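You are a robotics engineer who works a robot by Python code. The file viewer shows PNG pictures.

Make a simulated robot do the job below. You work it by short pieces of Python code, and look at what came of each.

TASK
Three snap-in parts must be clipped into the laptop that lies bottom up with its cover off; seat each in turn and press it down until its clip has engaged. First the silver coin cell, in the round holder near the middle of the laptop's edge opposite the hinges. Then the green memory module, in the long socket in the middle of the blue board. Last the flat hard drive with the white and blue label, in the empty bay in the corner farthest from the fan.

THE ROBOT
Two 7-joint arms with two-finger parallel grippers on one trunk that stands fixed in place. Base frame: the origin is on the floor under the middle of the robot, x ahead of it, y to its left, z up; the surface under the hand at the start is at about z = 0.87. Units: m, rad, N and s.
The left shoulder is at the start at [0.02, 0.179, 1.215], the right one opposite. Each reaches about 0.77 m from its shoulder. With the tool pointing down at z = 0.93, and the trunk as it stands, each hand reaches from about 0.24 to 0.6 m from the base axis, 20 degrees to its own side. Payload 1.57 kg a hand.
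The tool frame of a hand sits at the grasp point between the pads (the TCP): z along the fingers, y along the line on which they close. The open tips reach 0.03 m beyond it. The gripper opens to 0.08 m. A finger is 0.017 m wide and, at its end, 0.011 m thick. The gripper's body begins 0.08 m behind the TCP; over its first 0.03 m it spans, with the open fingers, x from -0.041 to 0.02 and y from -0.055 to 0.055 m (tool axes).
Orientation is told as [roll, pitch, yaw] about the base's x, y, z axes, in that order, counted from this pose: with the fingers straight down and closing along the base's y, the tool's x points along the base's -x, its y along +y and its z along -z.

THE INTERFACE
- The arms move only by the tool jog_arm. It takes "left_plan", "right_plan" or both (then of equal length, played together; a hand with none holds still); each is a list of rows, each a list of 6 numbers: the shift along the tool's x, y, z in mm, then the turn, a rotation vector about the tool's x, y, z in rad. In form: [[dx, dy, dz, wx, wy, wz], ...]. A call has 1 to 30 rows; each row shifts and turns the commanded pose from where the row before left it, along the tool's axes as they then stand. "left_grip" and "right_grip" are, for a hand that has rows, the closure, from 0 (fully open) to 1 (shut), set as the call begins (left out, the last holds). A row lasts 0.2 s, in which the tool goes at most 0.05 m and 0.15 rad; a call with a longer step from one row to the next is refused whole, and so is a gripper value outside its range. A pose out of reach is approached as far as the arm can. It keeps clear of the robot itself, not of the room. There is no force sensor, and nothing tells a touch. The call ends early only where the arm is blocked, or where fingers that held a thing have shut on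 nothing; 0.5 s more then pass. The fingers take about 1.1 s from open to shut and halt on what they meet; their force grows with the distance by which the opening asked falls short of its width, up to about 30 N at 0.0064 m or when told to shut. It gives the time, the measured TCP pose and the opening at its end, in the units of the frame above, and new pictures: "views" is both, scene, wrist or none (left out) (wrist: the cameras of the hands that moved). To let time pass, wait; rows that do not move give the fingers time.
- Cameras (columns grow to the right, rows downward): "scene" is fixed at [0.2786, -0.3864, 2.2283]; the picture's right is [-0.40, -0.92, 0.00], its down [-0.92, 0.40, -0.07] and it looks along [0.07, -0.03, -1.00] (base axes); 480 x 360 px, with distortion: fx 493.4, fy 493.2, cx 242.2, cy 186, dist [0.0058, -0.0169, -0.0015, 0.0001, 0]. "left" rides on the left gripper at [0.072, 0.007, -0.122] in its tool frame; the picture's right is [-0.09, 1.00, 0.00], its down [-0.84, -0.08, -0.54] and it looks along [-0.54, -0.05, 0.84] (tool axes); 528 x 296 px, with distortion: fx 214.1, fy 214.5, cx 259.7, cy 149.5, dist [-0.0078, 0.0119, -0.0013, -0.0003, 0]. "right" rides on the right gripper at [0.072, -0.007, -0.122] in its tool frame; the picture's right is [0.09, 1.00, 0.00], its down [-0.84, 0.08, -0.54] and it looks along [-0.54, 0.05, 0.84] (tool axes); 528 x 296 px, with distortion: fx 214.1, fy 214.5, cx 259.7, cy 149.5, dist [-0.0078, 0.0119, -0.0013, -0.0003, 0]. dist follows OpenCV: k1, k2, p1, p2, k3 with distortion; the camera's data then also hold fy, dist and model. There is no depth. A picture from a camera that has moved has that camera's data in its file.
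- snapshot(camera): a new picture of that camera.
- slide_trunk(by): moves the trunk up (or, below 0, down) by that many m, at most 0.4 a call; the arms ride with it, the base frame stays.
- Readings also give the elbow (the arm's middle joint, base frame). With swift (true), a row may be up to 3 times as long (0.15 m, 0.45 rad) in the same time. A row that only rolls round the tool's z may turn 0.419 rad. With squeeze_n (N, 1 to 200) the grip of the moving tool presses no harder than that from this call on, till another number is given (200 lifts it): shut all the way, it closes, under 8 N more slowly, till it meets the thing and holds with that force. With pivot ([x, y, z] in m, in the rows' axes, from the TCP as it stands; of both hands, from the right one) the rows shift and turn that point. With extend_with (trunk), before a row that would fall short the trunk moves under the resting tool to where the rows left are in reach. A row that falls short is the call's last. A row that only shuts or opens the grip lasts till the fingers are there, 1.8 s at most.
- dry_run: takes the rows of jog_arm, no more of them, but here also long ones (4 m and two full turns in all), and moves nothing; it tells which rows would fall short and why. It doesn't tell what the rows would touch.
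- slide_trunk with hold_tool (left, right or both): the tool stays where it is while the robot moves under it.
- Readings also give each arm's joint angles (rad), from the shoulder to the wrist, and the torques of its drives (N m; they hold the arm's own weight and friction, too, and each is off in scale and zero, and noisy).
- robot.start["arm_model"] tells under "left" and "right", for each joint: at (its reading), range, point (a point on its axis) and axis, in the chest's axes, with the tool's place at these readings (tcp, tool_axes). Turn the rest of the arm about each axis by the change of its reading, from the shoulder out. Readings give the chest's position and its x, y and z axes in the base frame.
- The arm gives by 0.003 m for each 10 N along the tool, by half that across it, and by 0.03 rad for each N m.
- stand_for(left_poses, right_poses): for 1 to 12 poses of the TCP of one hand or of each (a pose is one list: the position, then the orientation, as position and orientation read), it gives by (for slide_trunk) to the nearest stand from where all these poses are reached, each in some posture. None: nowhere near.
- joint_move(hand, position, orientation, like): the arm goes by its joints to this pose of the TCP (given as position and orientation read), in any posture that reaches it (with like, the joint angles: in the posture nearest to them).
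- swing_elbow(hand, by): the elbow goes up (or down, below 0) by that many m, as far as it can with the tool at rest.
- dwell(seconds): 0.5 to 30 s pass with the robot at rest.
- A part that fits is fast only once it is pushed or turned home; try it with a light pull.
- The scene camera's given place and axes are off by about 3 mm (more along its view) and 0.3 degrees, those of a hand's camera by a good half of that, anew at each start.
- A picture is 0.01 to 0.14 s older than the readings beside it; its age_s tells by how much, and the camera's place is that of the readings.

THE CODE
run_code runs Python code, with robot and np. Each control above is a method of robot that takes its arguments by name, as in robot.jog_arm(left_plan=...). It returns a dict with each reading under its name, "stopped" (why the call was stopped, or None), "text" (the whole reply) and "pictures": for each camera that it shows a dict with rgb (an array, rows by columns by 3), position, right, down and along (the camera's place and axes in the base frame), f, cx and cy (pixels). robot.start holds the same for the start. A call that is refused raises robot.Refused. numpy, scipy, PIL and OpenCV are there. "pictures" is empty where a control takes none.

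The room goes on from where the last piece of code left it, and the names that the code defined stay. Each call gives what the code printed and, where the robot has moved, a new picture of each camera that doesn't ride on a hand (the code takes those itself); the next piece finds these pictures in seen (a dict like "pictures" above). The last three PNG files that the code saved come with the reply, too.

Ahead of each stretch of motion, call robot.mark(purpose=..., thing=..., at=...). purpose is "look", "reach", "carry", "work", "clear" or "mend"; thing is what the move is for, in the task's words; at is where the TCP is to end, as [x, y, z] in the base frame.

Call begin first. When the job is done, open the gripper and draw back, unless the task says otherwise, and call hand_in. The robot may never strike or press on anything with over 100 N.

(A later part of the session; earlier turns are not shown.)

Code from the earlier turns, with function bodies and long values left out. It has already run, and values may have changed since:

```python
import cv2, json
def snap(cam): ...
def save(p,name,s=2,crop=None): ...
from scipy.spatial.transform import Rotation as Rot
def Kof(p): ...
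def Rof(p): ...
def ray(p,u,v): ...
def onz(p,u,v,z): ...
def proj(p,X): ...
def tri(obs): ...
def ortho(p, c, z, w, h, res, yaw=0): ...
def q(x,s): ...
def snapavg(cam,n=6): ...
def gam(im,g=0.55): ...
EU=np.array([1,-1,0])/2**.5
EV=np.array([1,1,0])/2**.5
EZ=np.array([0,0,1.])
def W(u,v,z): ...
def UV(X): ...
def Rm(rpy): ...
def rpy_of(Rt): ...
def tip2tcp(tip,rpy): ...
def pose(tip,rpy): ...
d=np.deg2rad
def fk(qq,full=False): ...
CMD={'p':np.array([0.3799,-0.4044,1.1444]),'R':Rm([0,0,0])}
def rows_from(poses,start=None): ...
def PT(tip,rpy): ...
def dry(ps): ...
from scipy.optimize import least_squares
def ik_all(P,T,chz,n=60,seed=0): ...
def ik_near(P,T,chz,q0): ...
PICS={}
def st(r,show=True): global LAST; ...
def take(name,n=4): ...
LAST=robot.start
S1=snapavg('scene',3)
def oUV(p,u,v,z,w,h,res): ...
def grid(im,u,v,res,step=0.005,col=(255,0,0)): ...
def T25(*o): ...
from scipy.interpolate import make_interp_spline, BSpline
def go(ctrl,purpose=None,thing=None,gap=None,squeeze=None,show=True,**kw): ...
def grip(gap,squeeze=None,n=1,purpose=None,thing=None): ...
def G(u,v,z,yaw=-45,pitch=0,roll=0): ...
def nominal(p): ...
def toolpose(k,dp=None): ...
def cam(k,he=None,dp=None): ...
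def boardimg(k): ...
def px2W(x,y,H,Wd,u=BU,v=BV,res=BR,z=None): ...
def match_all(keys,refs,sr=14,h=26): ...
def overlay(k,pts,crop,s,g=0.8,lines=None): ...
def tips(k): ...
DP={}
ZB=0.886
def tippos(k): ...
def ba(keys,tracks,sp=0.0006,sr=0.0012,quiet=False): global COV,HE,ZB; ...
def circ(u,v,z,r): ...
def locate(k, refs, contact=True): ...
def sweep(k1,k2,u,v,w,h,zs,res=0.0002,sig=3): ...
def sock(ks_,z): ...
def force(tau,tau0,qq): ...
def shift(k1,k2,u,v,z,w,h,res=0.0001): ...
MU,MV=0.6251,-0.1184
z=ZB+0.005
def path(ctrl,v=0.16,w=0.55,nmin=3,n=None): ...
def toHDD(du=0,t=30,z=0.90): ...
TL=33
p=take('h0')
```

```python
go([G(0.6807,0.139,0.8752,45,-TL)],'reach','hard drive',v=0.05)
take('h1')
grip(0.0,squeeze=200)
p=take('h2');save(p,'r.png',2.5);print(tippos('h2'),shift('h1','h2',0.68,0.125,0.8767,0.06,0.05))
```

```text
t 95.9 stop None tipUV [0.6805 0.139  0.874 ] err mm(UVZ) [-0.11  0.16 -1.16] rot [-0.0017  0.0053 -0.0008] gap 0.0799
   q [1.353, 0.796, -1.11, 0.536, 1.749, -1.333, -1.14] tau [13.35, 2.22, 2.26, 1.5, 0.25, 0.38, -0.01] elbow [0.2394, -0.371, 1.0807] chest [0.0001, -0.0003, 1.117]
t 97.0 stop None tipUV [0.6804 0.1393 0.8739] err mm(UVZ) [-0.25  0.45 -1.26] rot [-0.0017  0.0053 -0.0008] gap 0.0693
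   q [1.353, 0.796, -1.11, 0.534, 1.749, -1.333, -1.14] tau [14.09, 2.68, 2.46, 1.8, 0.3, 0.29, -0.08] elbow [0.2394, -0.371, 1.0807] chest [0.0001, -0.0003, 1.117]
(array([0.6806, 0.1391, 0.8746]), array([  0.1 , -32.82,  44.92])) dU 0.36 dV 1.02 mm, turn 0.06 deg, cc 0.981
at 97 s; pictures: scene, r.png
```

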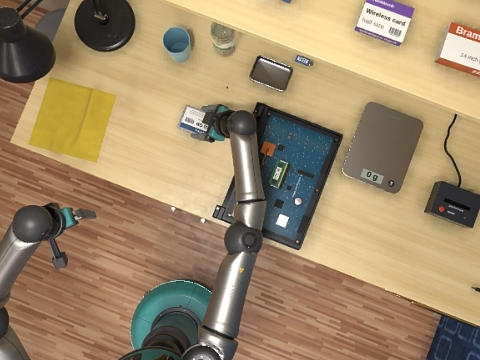

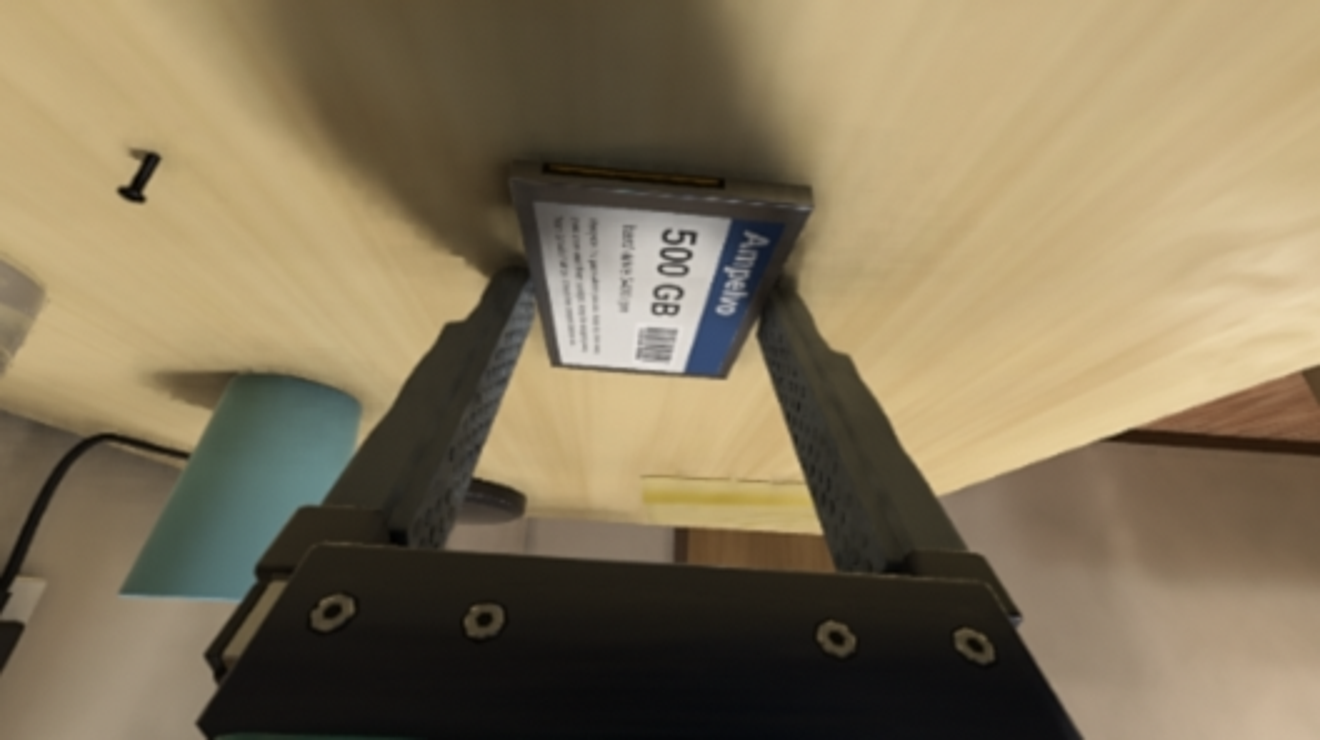

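```python
def inhand(k1,k2):
    m=np.zeros((296,528),np.uint8);cv2.fillPoly(m,[np.array([[213,72],[317,82],[287,148],[223,144]])],1)
    a,b=[PICS[k]['rgbf'].mean(2).astype(np.float32) for k in (k1,k2)]
    cc_,M=cv2.findTransformECC(a,b,np.eye(2,3,dtype=np.float32),cv2.MOTION_AFFINE,(3,200,1e-7),m,1)
    pts=np.array([[213,72],[317,82],[287,148],[223,144.]]);return round(cc_,3),np.round(pts@M[:,:2].T+M[:,2]-pts,2)
go([G(0.679,0.137,0.905,45,-TL)],'carry','hard drive',v=0.08,n=4)
p=take('h3');cc_,dd=inhand('h2','h3');print(cc_,dd)
if cc_>0.9 and np.abs(dd).max()<2 and LAST['right_finger_gap']>0.066:
    go([G(0.677,0.13,0.95,43,-TL),G(0.68,-0.03,0.965,0,-TL),G(0.706,-0.182,0.95,-45,-TL),G(0.706,-0.182,0.92,-45,-TL)],'carry','hard drive',w=0.6)
    p=take('h4');print(inhand('h2','h4'));locate('h4',['m2','m7','r3','r2','r6'],False)
save(gam(p['rgb'],0.7),'r.png',3)
```

```text
t 98.3 stop None tipUV [0.6798 0.1373 0.9035] err mm(UVZ) [ 0.88  0.47 -1.36] rot [-0.0012  0.0072 -0.0017] gap 0.0693
   q [1.398, 0.824, -1.105, 0.59, 1.726, -1.384, -1.086] tau [14.79, 2.24, 2.63, 1.93, 0.38, 0.33, -0.01] elbow [0.2344, -0.3767, 1.0927] chest [0.0001, -0.0003, 1.117]
1.0 [[-0.01 -0.03]
 [-0.04  0.  ]
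 [-0.01  0.03]
 [ 0.01  0.  ]]
t 102.0 stop None tipUV [ 0.7066 -0.1808  0.9196] err mm(UVZ) [ 0.62  1.12 -0.36] rot [ 0.0012 -0.0012  0.0005] gap 0.0693
   q [1.199, 1.693, -1.236, 1.55, 1.236, -1.087, 0.749] tau [4.75, 5.29, 4.52, 0.24, -0.34, 0.55, -0.03] elbow [0.0172, -0.471, 1.1305] chest [0.0001, -0.0004, 1.1168]
(0.795, array([[-0.42,  0.27],
       [ 0.28,  0.53],
       [ 0.33,  0.19],
       [-0.09,  0.02]]))
h4 n 33 rms 0.68 tip (array([ 0.7061, -0.1831,  0.9193]), array([  0.06, -33.19, -45.07])) cmd tip [ 0.706 -0.182  0.92 ]
at 102 s; pictures: scene, r.png
```

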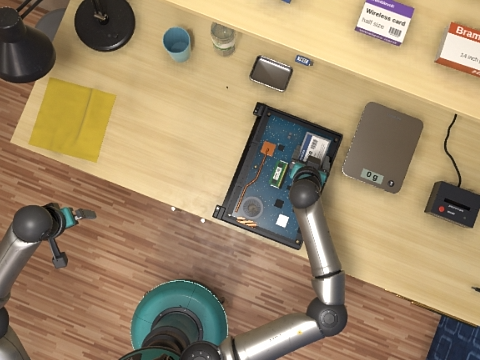

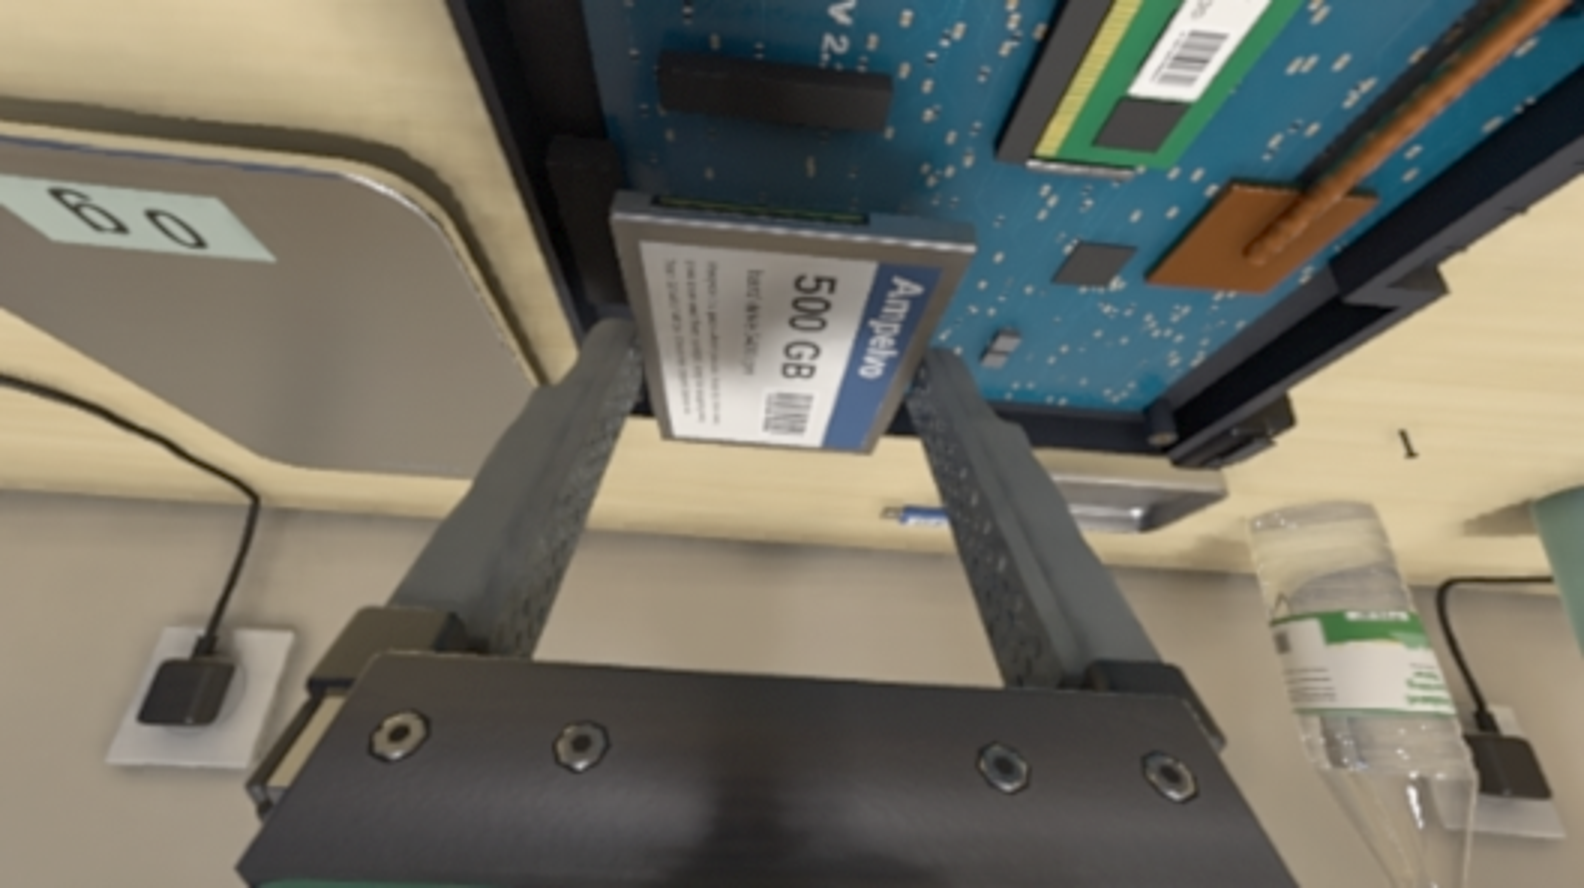

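```python
# drive's top as a template from h0, then its pose in other pictures by a photometric fit
HC=np.array([0.6800,0.1400,0.8767])
gu,gv=np.meshgrid(np.arange(-0.033,0.033,0.0004),np.arange(-0.047,0.047,0.0004))
LP=np.c_[gu.ravel(),gv.ravel(),np.zeros(gu.size)]@np.array([EU,EV,EZ])
def samp(k,X,sig=0.7):
    key='g%.1f'%sig
    if key not in PICS[k]: PICS[k][key]=cv2.GaussianBlur(PICS[k]['rgbf'][...,0].astype(np.float32),(0,0),sig)
    from scipy.ndimage import map_coordinates
    uv=proj(cam(k),X);a=map_coordinates(PICS[k][key].astype(float),[uv[:,1],uv[:,0]],order=1,mode='nearest').reshape(gu.shape)
    a=a-cv2.GaussianBlur(a,(0,0),15);return (a/a.std()).ravel()
TM=samp('h0',LP+W(*HC))
def hddpose(k,c0,yaw0,free=6):
    def f(x):
        Rr=Rot.from_rotvec(W(x[3],x[4],x[5])).as_matrix()@Rot.from_euler('z',d(yaw0)).as_matrix()
        return samp(k,LP@Rr.T+W(*(np.array(c0)+x[:3])))-TM
    def jac(x):
        st_=np.r_[[5e-5]*3,[1e-3]*3];return np.array([(f(x+np.eye(6)[i]*st_[i])-f(x-np.eye(6)[i]*st_[i]))/(2*st_[i]) for i in range(6)]).T
    s=least_squares(f,np.zeros(6),jac=jac,x_scale=[.001]*3+[.02]*3,loss='soft_l1',f_scale=0.4)
    print(k,'drive top centre',np.array(c0)+s.x[:3],'tilt/yaw deg',np.rad2deg(s.x[3:]).round(2),'rms',np.sqrt(np.mean(s.fun**2)).round(2),'rel tip',(np.array(c0)+s.x[:3]-tippos(k)[0])*1000)
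    return np.array(c0)+s.x[:3],s.x[3:]
for k in ('h1','h2'): hddpose(k,HC,0)
hp=hddpose('h4',tippos('h4')[0]+[0.0015,0,0.0023],-90)
save(np.hstack([grid(gam(oUV(cam('h4'),0.70,-0.182,z,0.11,0.13,0.00014),0.6),0.70,-0.182,0.00014) for z in (ZB+0.005,hp[0][2])]),'c.png',1)
```

```text
h1 drive top centre [0.6803 0.1399 0.8756] tilt/yaw deg [-0.02 -0.07  0.1 ] rms 0.22 rel tip [-0.4155  0.8859  0.9875]
h2 drive top centre [0.6808 0.14   0.8762] tilt/yaw deg [0.02 0.07 0.14] rms 0.2 rel tip [0.1477 0.8268 1.6448]
h4 drive top centre [ 0.7067 -0.1832  0.921 ] tilt/yaw deg [ 0.05 -0.33  0.16] rms 0.32 rel tip [ 0.593  -0.1682  1.7198]
at 102 s; pictures: c.png
```

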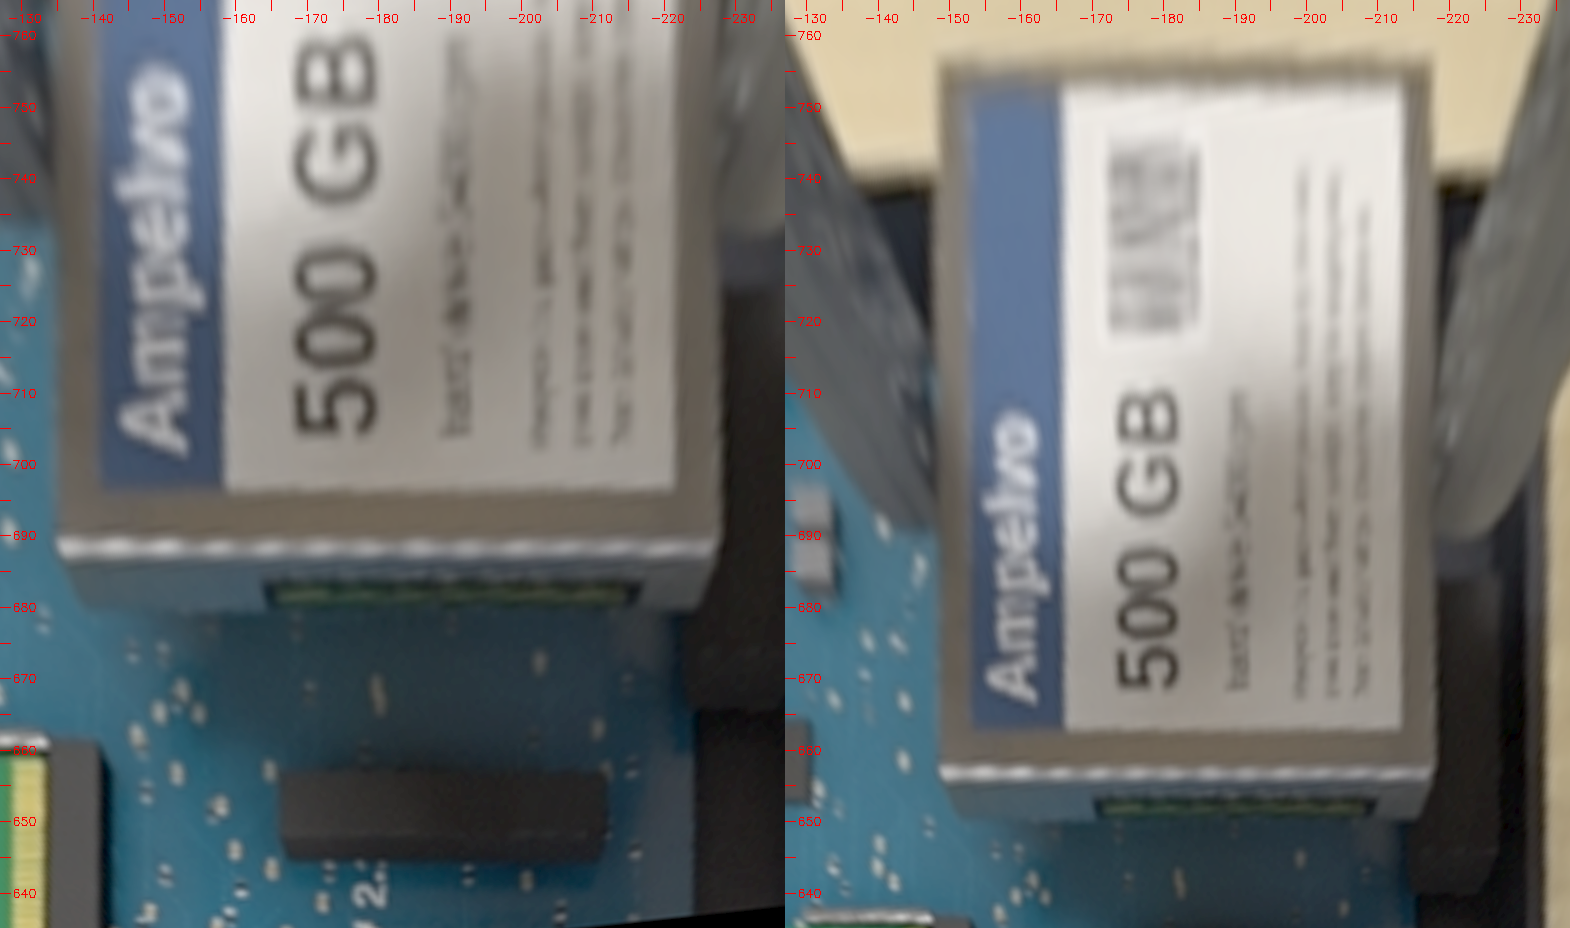

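```python
HU,HV,TL2=0.7069,-0.1807,32.7
t0h=np.array(LAST['right_joint torques'])
r=go([G(HU,HV,0.905,-45.1,-TL2),G(HU,HV,0.8922,-45.1,-TL2)],'carry','hard drive',v=0.03)
p=take('h5');locate('h5',['h4','m2','m7','r3','r2'])
print(force(r['right_joint torques'],t0h,r['right_joint angles']))
hp=hddpose('h5',tippos('h5')[0]+[0.0006,-0.0002,0.0017],-90)
save(gam(p['rgb'],0.6),'r.png',3)
```

```text
t 103.5 stop None tipUV [ 0.7078 -0.1803  0.8995] err mm(UVZ) [0.43 0.78 7.05] rot [-0.0246  0.0001  0.0026] gap 0.0693
   q [1.161, 1.679, -1.272, 1.552, 1.194, -1.03, 0.798] tau [0.65, 3.01, 1.13, 0.34, 0.64, 0.14, 0.34] elbow [0.0189, -0.4726, 1.1248] chest [0.0001, 0.0017, 1.1178]
h5 n 30 rms 0.64 tip (array([ 0.7068, -0.1809,  0.8993]), array([ -1.08, -33.83, -44.43])) cmd tip [ 0.7069 -0.1807  0.8922]
(array([  1.6,   1.7, -10.6]), array([-0.87,  0.63,  0.25, -0.6 ,  0.04,  0.02,  0.37]))
h5 drive top centre [ 0.7073 -0.181   0.901 ] tilt/yaw deg [-0.86 -0.91  0.16] rms 0.32 rel tip [ 0.5187 -0.1369  1.7471]
at 104 s; pictures: scene, r.png
```

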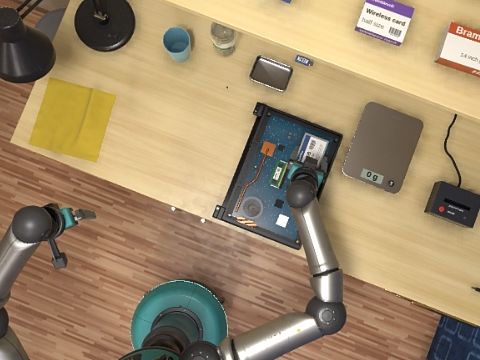

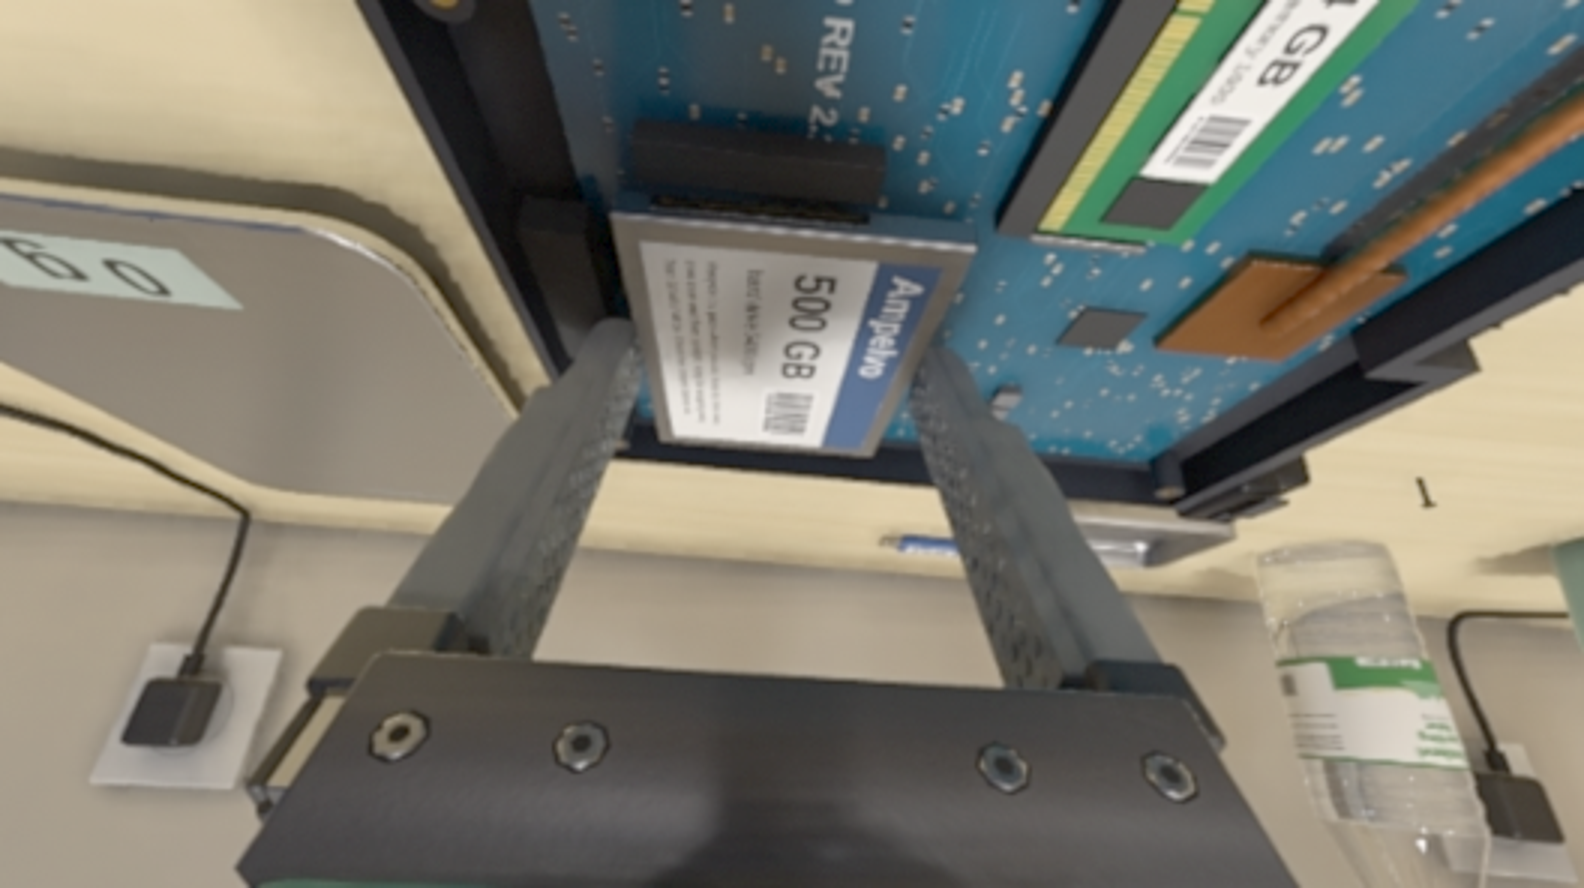

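```python
go([G(HU,HV,0.904,-45.1,-TL2),G(HU,-0.1767,0.904,-45.1,-TL2),G(HU,-0.1767,0.901,-45.1,-TL2),G(HU,-0.1767,0.8932,-45.1,-TL2)],'mend','hard drive',v=0.018)
r=LAST
p=take('h6');locate('h6',['h4','m2','m7','r3','r2'])
print(force(r['right_joint torques'],t0h,r['right_joint angles']))
hp=hddpose('h6',tippos('h6')[0]+[0.0006,-0.0002,0.0017],-90)
save(gam(p['rgb'],0.5),'r.png',8,(160,30,360,160))
```

```text
t 105.5 stop None tipUV [ 0.7072 -0.1756  0.8952] err mm(UVZ) [0.22 0.96 1.95] rot [ 0.0019 -0.0052  0.0024] gap 0.0693
   q [1.155, 1.67, -1.267, 1.541, 1.222, -1.023, 0.792] tau [3.36, 5.77, 3.21, -0.36, -0.29, 0.27, -0.13] elbow [0.0197, -0.4725, 1.1254] chest [0.0003, 0.0004, 1.1163]
h6 n 26 rms 0.66 tip (array([ 0.7066, -0.1754,  0.8953]), array([  0.38, -32.9 , -45.17])) cmd tip [ 0.7069 -0.1767  0.8932]
(array([ 1.1, -0.7, -3.5]), array([-0.19,  0.67,  0.02, -0.24,  0.02,  0.02, -0.1 ]))
h6 drive top centre [ 0.7073 -0.1756  0.8968] tilt/yaw deg [0.48 3.09 0.27] rms 0.35 rel tip [ 0.6428 -0.1688  1.5123]
at 106 s; pictures: scene, r.png
```

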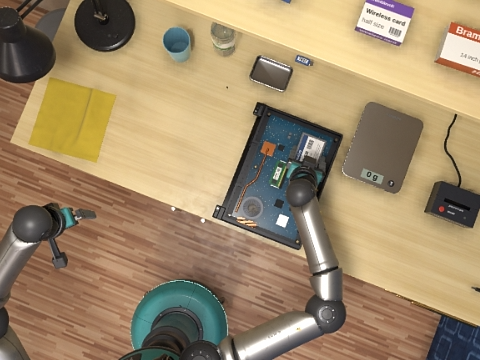

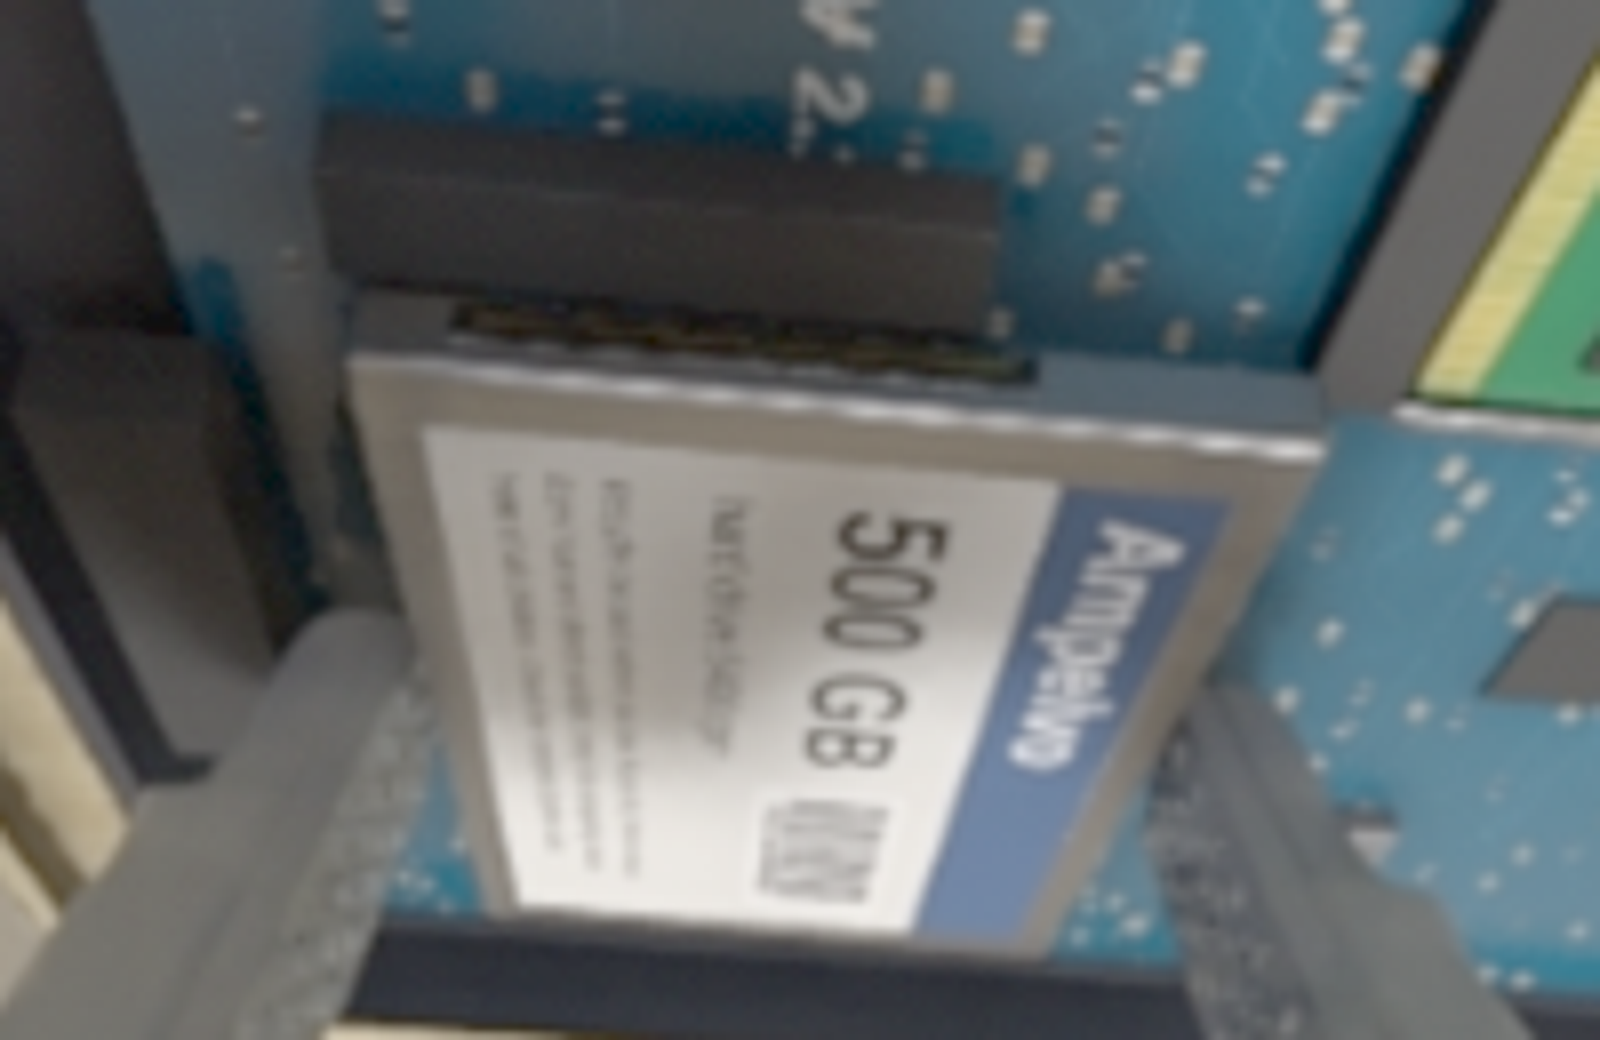

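```python
r=go([G(HU,-0.1770,0.8968,-45.1,-TL2),G(HU+.0003,-0.1786,0.8968,-45.1,-TL2),G(HU+.0003,-0.1786,0.8955,-45.1,-TL2),G(HU+.0003,-0.1786,0.8930,-45.1,-TL2)],'mend','hard drive',n=6)
p=take('h7');locate('h7',['h4','h6','m2','m7','r3'])
print(force(r['right_joint torques'],t0h,r['right_joint angles']))
hp=hddpose('h7',tippos('h7')[0]+[0.0006,-0.0002,0.0017],-90)
save(gam(p['rgb'],0.5),'r.png',8,(160,30,360,160))
```

```text
t 107.0 stop None tipUV [ 0.7075 -0.178   0.8937] err mm(UVZ) [0.06 0.59 0.55] rot [-0.0086 -0.0074  0.0016] gap 0.0693
   q [1.148, 1.677, -1.272, 1.55, 1.206, -1.011, 0.801] tau [3.03, 6.34, 3.09, 0.23, 0.08, -0.01, -0.08] elbow [0.0196, -0.4706, 1.1255] chest [0.0005, 0.0002, 1.1163]
h7 n 28 rms 0.55 tip (array([ 0.7074, -0.1781,  0.8945]), array([ -0.08, -33.41, -44.97])) cmd tip [ 0.7072 -0.1786  0.893 ]
(array([-2.1, -0.4, -2.5]), array([-0.43,  1.27,  0.  , -0.27,  0.02,  0.03, -0.05]))
h7 drive top centre [ 0.7081 -0.1783  0.896 ] tilt/yaw deg [0.13 2.82 0.23] rms 0.35 rel tip [ 0.6734 -0.1504  1.4872]
at 107 s; pictures: scene, r.png
```

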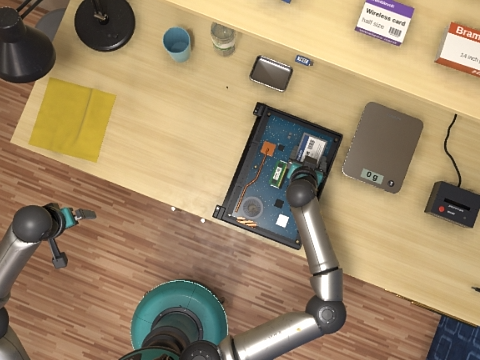

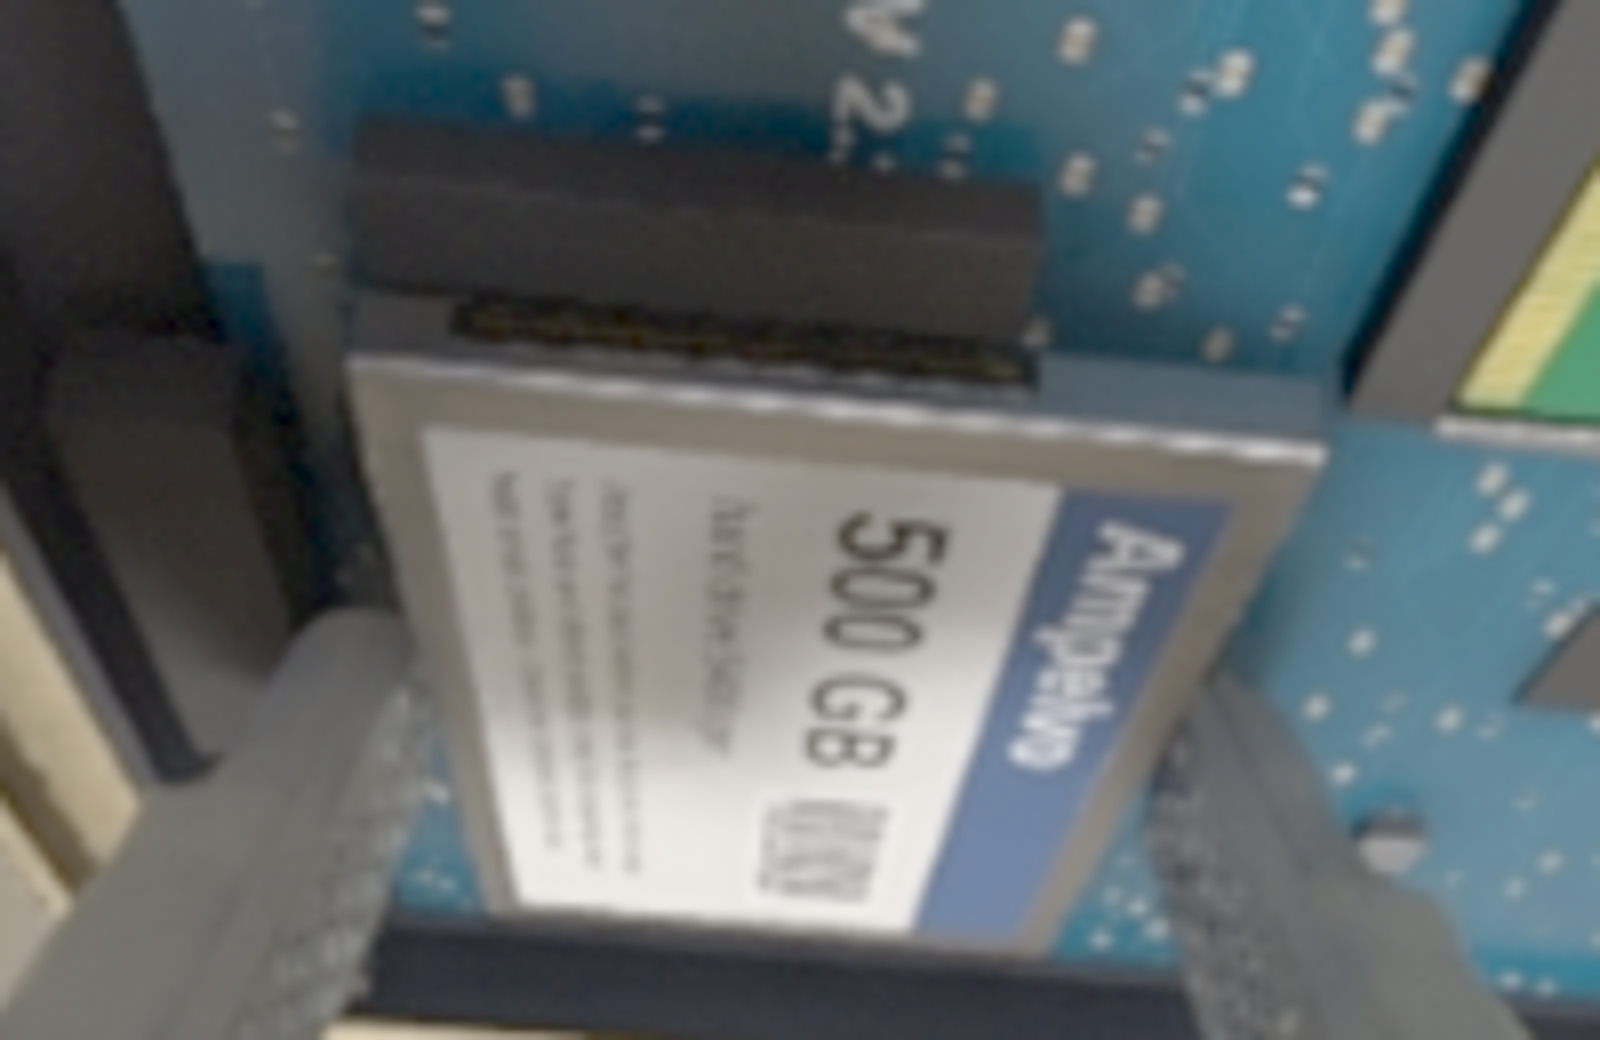

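```python
r=go([G(HU+.0003,-0.1786,0.8926,-45.1,-TL2)],'carry','hard drive',gap=0.0,squeeze=4,n=3)
p=take('h8');locate('h8',['h4','h6','m2','m7','r3'])
print(force(r['right_joint torques'],t0h,r['right_joint angles']))
hp=hddpose('h8',tippos('h8')[0]+[0.0006,-0.0002,0.0017],-90)
save(gam(p['rgb'],0.5),'r.png',8,(160,30,360,160))
```

```text
t 107.6 stop None tipUV [ 0.7074 -0.1778  0.8931] err mm(UVZ) [0.06 0.88 0.45] rot [-0.006  -0.0001  0.0034] gap 0.0696
   q [1.147, 1.672, -1.272, 1.545, 1.211, -1.018, 0.798] tau [5.09, 6.99, 4.06, -0.99, -0.48, 0.28, -0.12] elbow [0.0208, -0.4723, 1.1237] chest [0.0004, 0.0005, 1.1162]
h8 n 27 rms 0.65 tip (array([ 0.7062, -0.1778,  0.8921]), array([ -0.24, -33.09, -44.77])) cmd tip [ 0.7072 -0.1786  0.8926]
(array([ 0. , -1.5, -0.5]), array([ 0.74,  0.9 , -0.03, -0.68,  0.04,  0.03, -0.09]))
h8 drive top centre [ 0.7068 -0.178   0.8938] tilt/yaw deg [0.11 0.41 0.3 ] rms 0.33 rel tip [ 0.5928 -0.1626  1.7375]
at 108 s; pictures: scene, r.png
```

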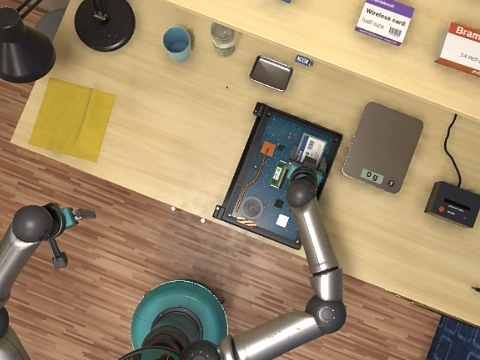

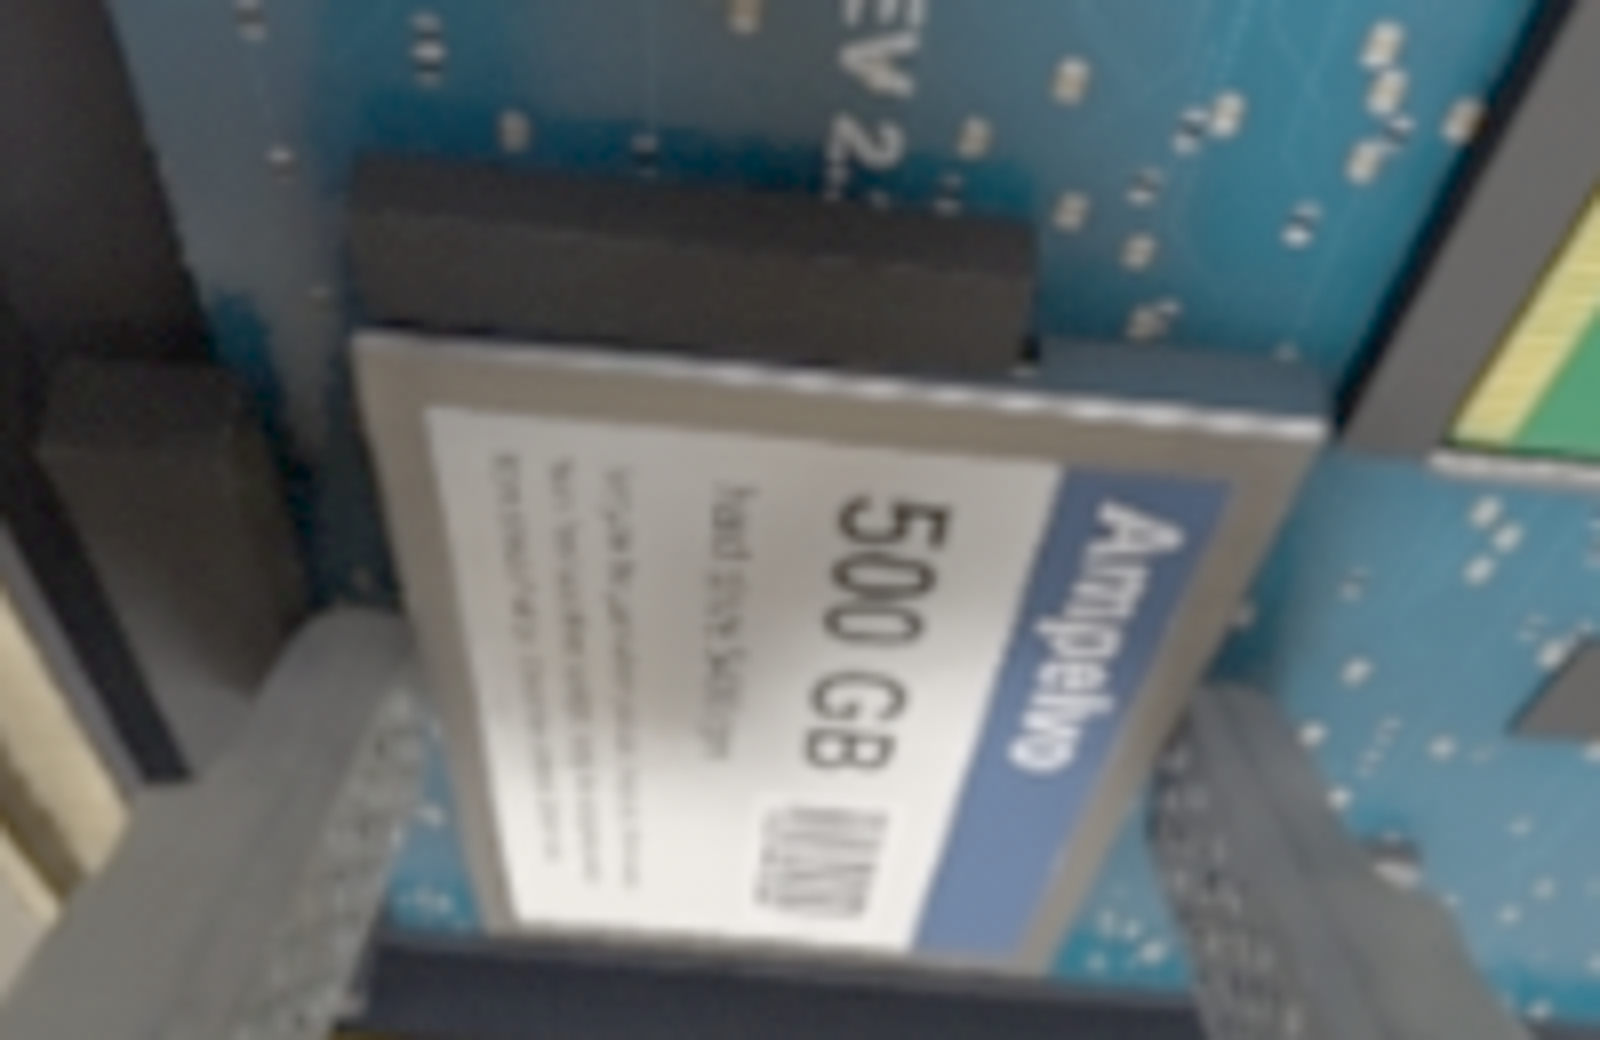

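```python
go([G(HU+.0003,-0.1773,0.8928,-45.1,-TL2)],'work','hard drive',gap=0.0735,squeeze=200,n=2)
go([G(HU+.0003,-0.1773,0.903,-45.1,-TL2),G(0.714,-0.1784,0.906,-45.1,-TL2)],'work','hard drive',v=0.03,n=4)
grip(0.0)
take('h9');locate('h9',['h4','h6','m2','m7','r3'],False);hp=hddpose('h9',[0.7068,-0.178,0.8938],-90)
t0h=np.array(LAST['right_joint torques'])
dv=-0.1822-hp[0][1];print(dv)
go([G(0.714,-0.1784,0.8965,-45.1,-TL2)],'work','hard drive',v=0.02,n=4)
take('h10');locate('h10',['h4','h6','h9','m7','r3']);hp=hddpose('h10',hp[0],-90)
save(np.hstack([grid(gam(oUV(cam(k),0.70,-0.182,0.8938,0.11,0.13,0.00014),0.6),0.70,-0.182,0.00014) for k in ('h9','h10')]),'c.png',1)
```

```text
t 108.4 stop None tipUV [ 0.7078 -0.1772  0.8921] err mm(UVZ) [ 0.56  0.21 -0.75] rot [-0.0038  0.0034  0.0009] gap 0.0736
   q [1.148, 1.669, -1.271, 1.539, 1.213, -1.021, 0.796] tau [5.43, 5.81, 4.66, -0.14, -0.22, 0.4, 0.0] elbow [0.022, -0.4694, 1.1258] chest [0.0005, 0.0001, 1.1162]
t 109.4 stop None tipUV [ 0.7138 -0.1783  0.9065] err mm(UVZ) [-0.23  0.11  0.45] rot [-0.0026  0.0022  0.002 ] gap 0.0735
   q [1.168, 1.655, -1.236, 1.506, 1.227, -1.063, 0.75] tau [5.55, 5.83, 4.58, -0.16, -0.14, 0.44, -0.08] elbow [0.0267, -0.4709, 1.1243] chest [0.0005, 0.0001, 1.1162]
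t 110.8 stop None tipUV [ 0.714  -0.1781  0.9062] err mm(UVZ) [-0.02  0.32  0.15] rot [-0.0026  0.0022  0.002 ] gap 0.0002
   q [1.166, 1.655, -1.236, 1.506, 1.227, -1.061, 0.75] tau [5.09, 6.24, 4.4, 0.16, -0.22, 0.42, -0.06] elbow [0.0267, -0.4709, 1.1243] chest [0.0005, 0.0001, 1.1162]
h9 n 36 rms 0.76 tip (array([ 0.7134, -0.1756,  0.9057]), array([ -0.16, -32.95, -44.56])) cmd tip [ 0.714  -0.1784  0.906 ]
h9 drive top centre [ 0.7066 -0.1773  0.8937] tilt/yaw deg [0.12 0.21 0.3 ] rms 0.75 rel tip [ -6.7344  -1.6472 -11.9856]
-0.004934632007369655
t 111.8 stop None tipUV [ 0.7137 -0.1779  0.8991] err mm(UVZ) [-0.44  0.46  2.55] rot [-0.0043 -0.0031  0.0016] gap 0.0002
   q [1.15, 1.655, -1.25, 1.506, 1.222, -1.033, 0.764] tau [3.58, 6.15, 3.09, 0.47, -0.08, 0.35, 0.04] elbow [0.0267, -0.4709, 1.1243] chest [0.0003, 0.0004, 1.1163]
h10 n 34 rms 0.67 tip (array([ 0.7133, -0.1757,  0.8983]), array([ -0.16, -33.05, -44.57])) cmd tip [ 0.714  -0.1784  0.8965]
h10 drive top centre [ 0.7066 -0.1772  0.8938] tilt/yaw deg [0.11 0.15 0.4 ] rms 0.81 rel tip [-6.7586 -1.4349 -4.458 ]
at 112 s; pictures: scene, c.png
```

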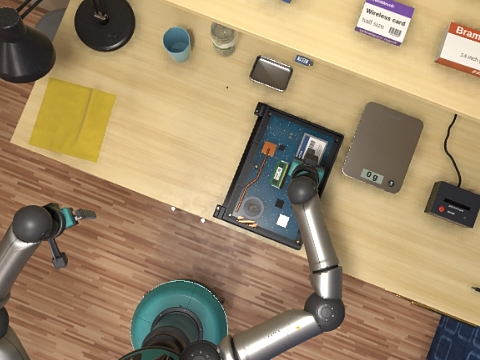

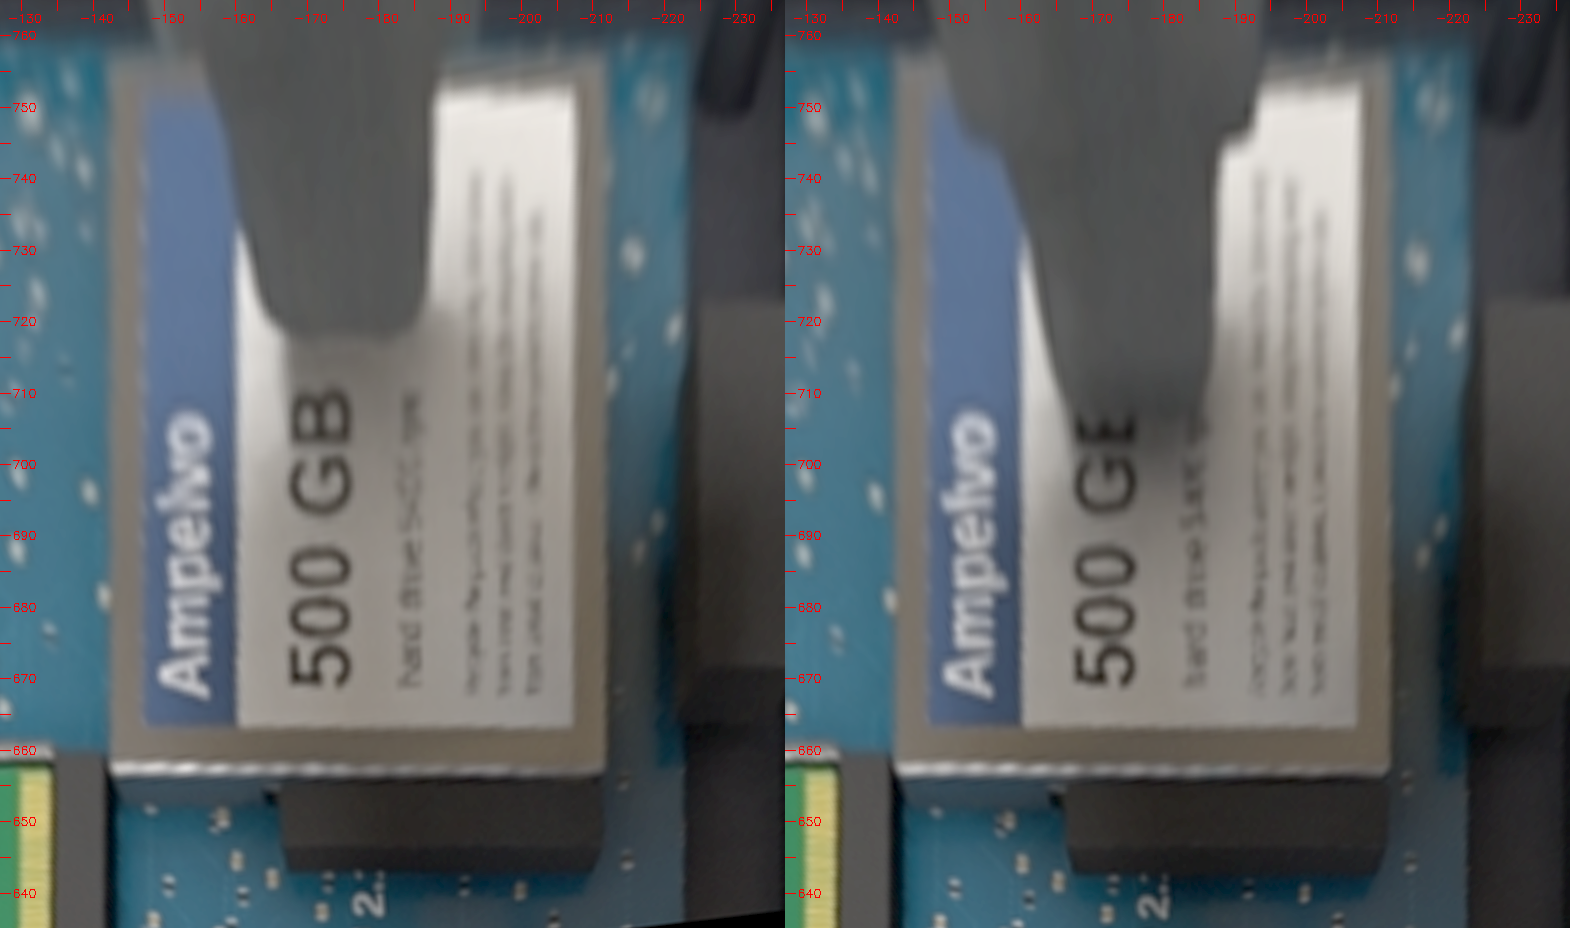

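```python
MASK=~((np.abs(gu)<0.024)&(gv>-0.008)).ravel()
def hddpose(k,c0,yaw0=-90,mask=True):
    def f(x):
        Rr=Rot.from_rotvec(W(x[3],x[4],x[5])).as_matrix()@Rot.from_euler('z',d(yaw0)).as_matrix()
        e=samp(k,LP@Rr.T+W(*(np.array(c0)+x[:3])))-TM
        return e[MASK] if mask else e
    def jac(x):
        st_=np.r_[[5e-5]*3,[1e-3]*3];return np.array([(f(x+np.eye(6)[i]*st_[i])-f(x-np.eye(6)[i]*st_[i]))/(2*st_[i]) for i in range(6)]).T
    x0=min((np.array([a,b,0,0,0,0.]) for a in (-.002,-.001,0,.001,.002) for b in np.arange(-0.012,0.0061,0.001)),key=lambda x:np.abs(f(x)).mean())
    s=least_squares(f,x0,jac=jac,x_scale=[.001]*3+[.02]*3,loss='soft_l1',f_scale=0.4)
    print(k,'drive top centre',np.round((np.array(c0)+s.x[:3])*1000,2),'tilt/yaw deg',np.rad2deg(s.x[3:]).round(2),'rms',np.sqrt(np.mean(s.fun**2)).round(2))
    return np.array(c0)+s.x[:3],s.x[3:]
def look(k,prev):
    take(k);DP[k]=DP[prev].copy();locate(k,['h4','h6','h9','m7','r3'])
def bay(kk): save(np.hstack([grid(gam(oUV(cam(k),0.70,-0.182,0.8938,0.11,0.13,0.00017),0.6),0.70,-0.182,0.00017) for k in kk]),'c.png',1)
r=go([G(0.7143,-0.1840,0.8965,-45.1,-TL2)],'work','hard drive',v=0.01,n=4)
look('h11','h10');hp=hddpose('h11',[0.7068,-0.180,0.8938]);print(force(r['right_joint torques'],t0h,r['right_joint angles']))
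bay(['h10','h11'])
```

```text
t 112.8 stop None tipUV [ 0.7143 -0.1832  0.8994] err mm(UVZ) [-0.04  0.69  2.85] rot [-0.0016 -0.0016  0.0041] gap 0.0002
   q [1.148, 1.663, -1.251, 1.499, 1.236, -1.021, 0.749] tau [3.3, 6.6, 3.02, -0.79, -0.23, -0.07, -0.08] elbow [0.0236, -0.4751, 1.1256] chest [0.0004, 0.0005, 1.1162]
h11 n 36 rms 0.82 tip (array([ 0.7136, -0.179 ,  0.8981]), array([  0.15, -33.1 , -44.6 ])) cmd tip [ 0.7143 -0.184   0.8965]
h11 drive top centre [ 707.33 -177.73  893.35] tilt/yaw deg [ 0.09 -0.12  0.12] rms 0.42
(array([ 0.6, -1.5, -3.5]), array([-0.4 ,  0.13,  0.15, -0.39,  0.02,  0.01, -0.02]))
at 113 s; pictures: scene, c.png
```

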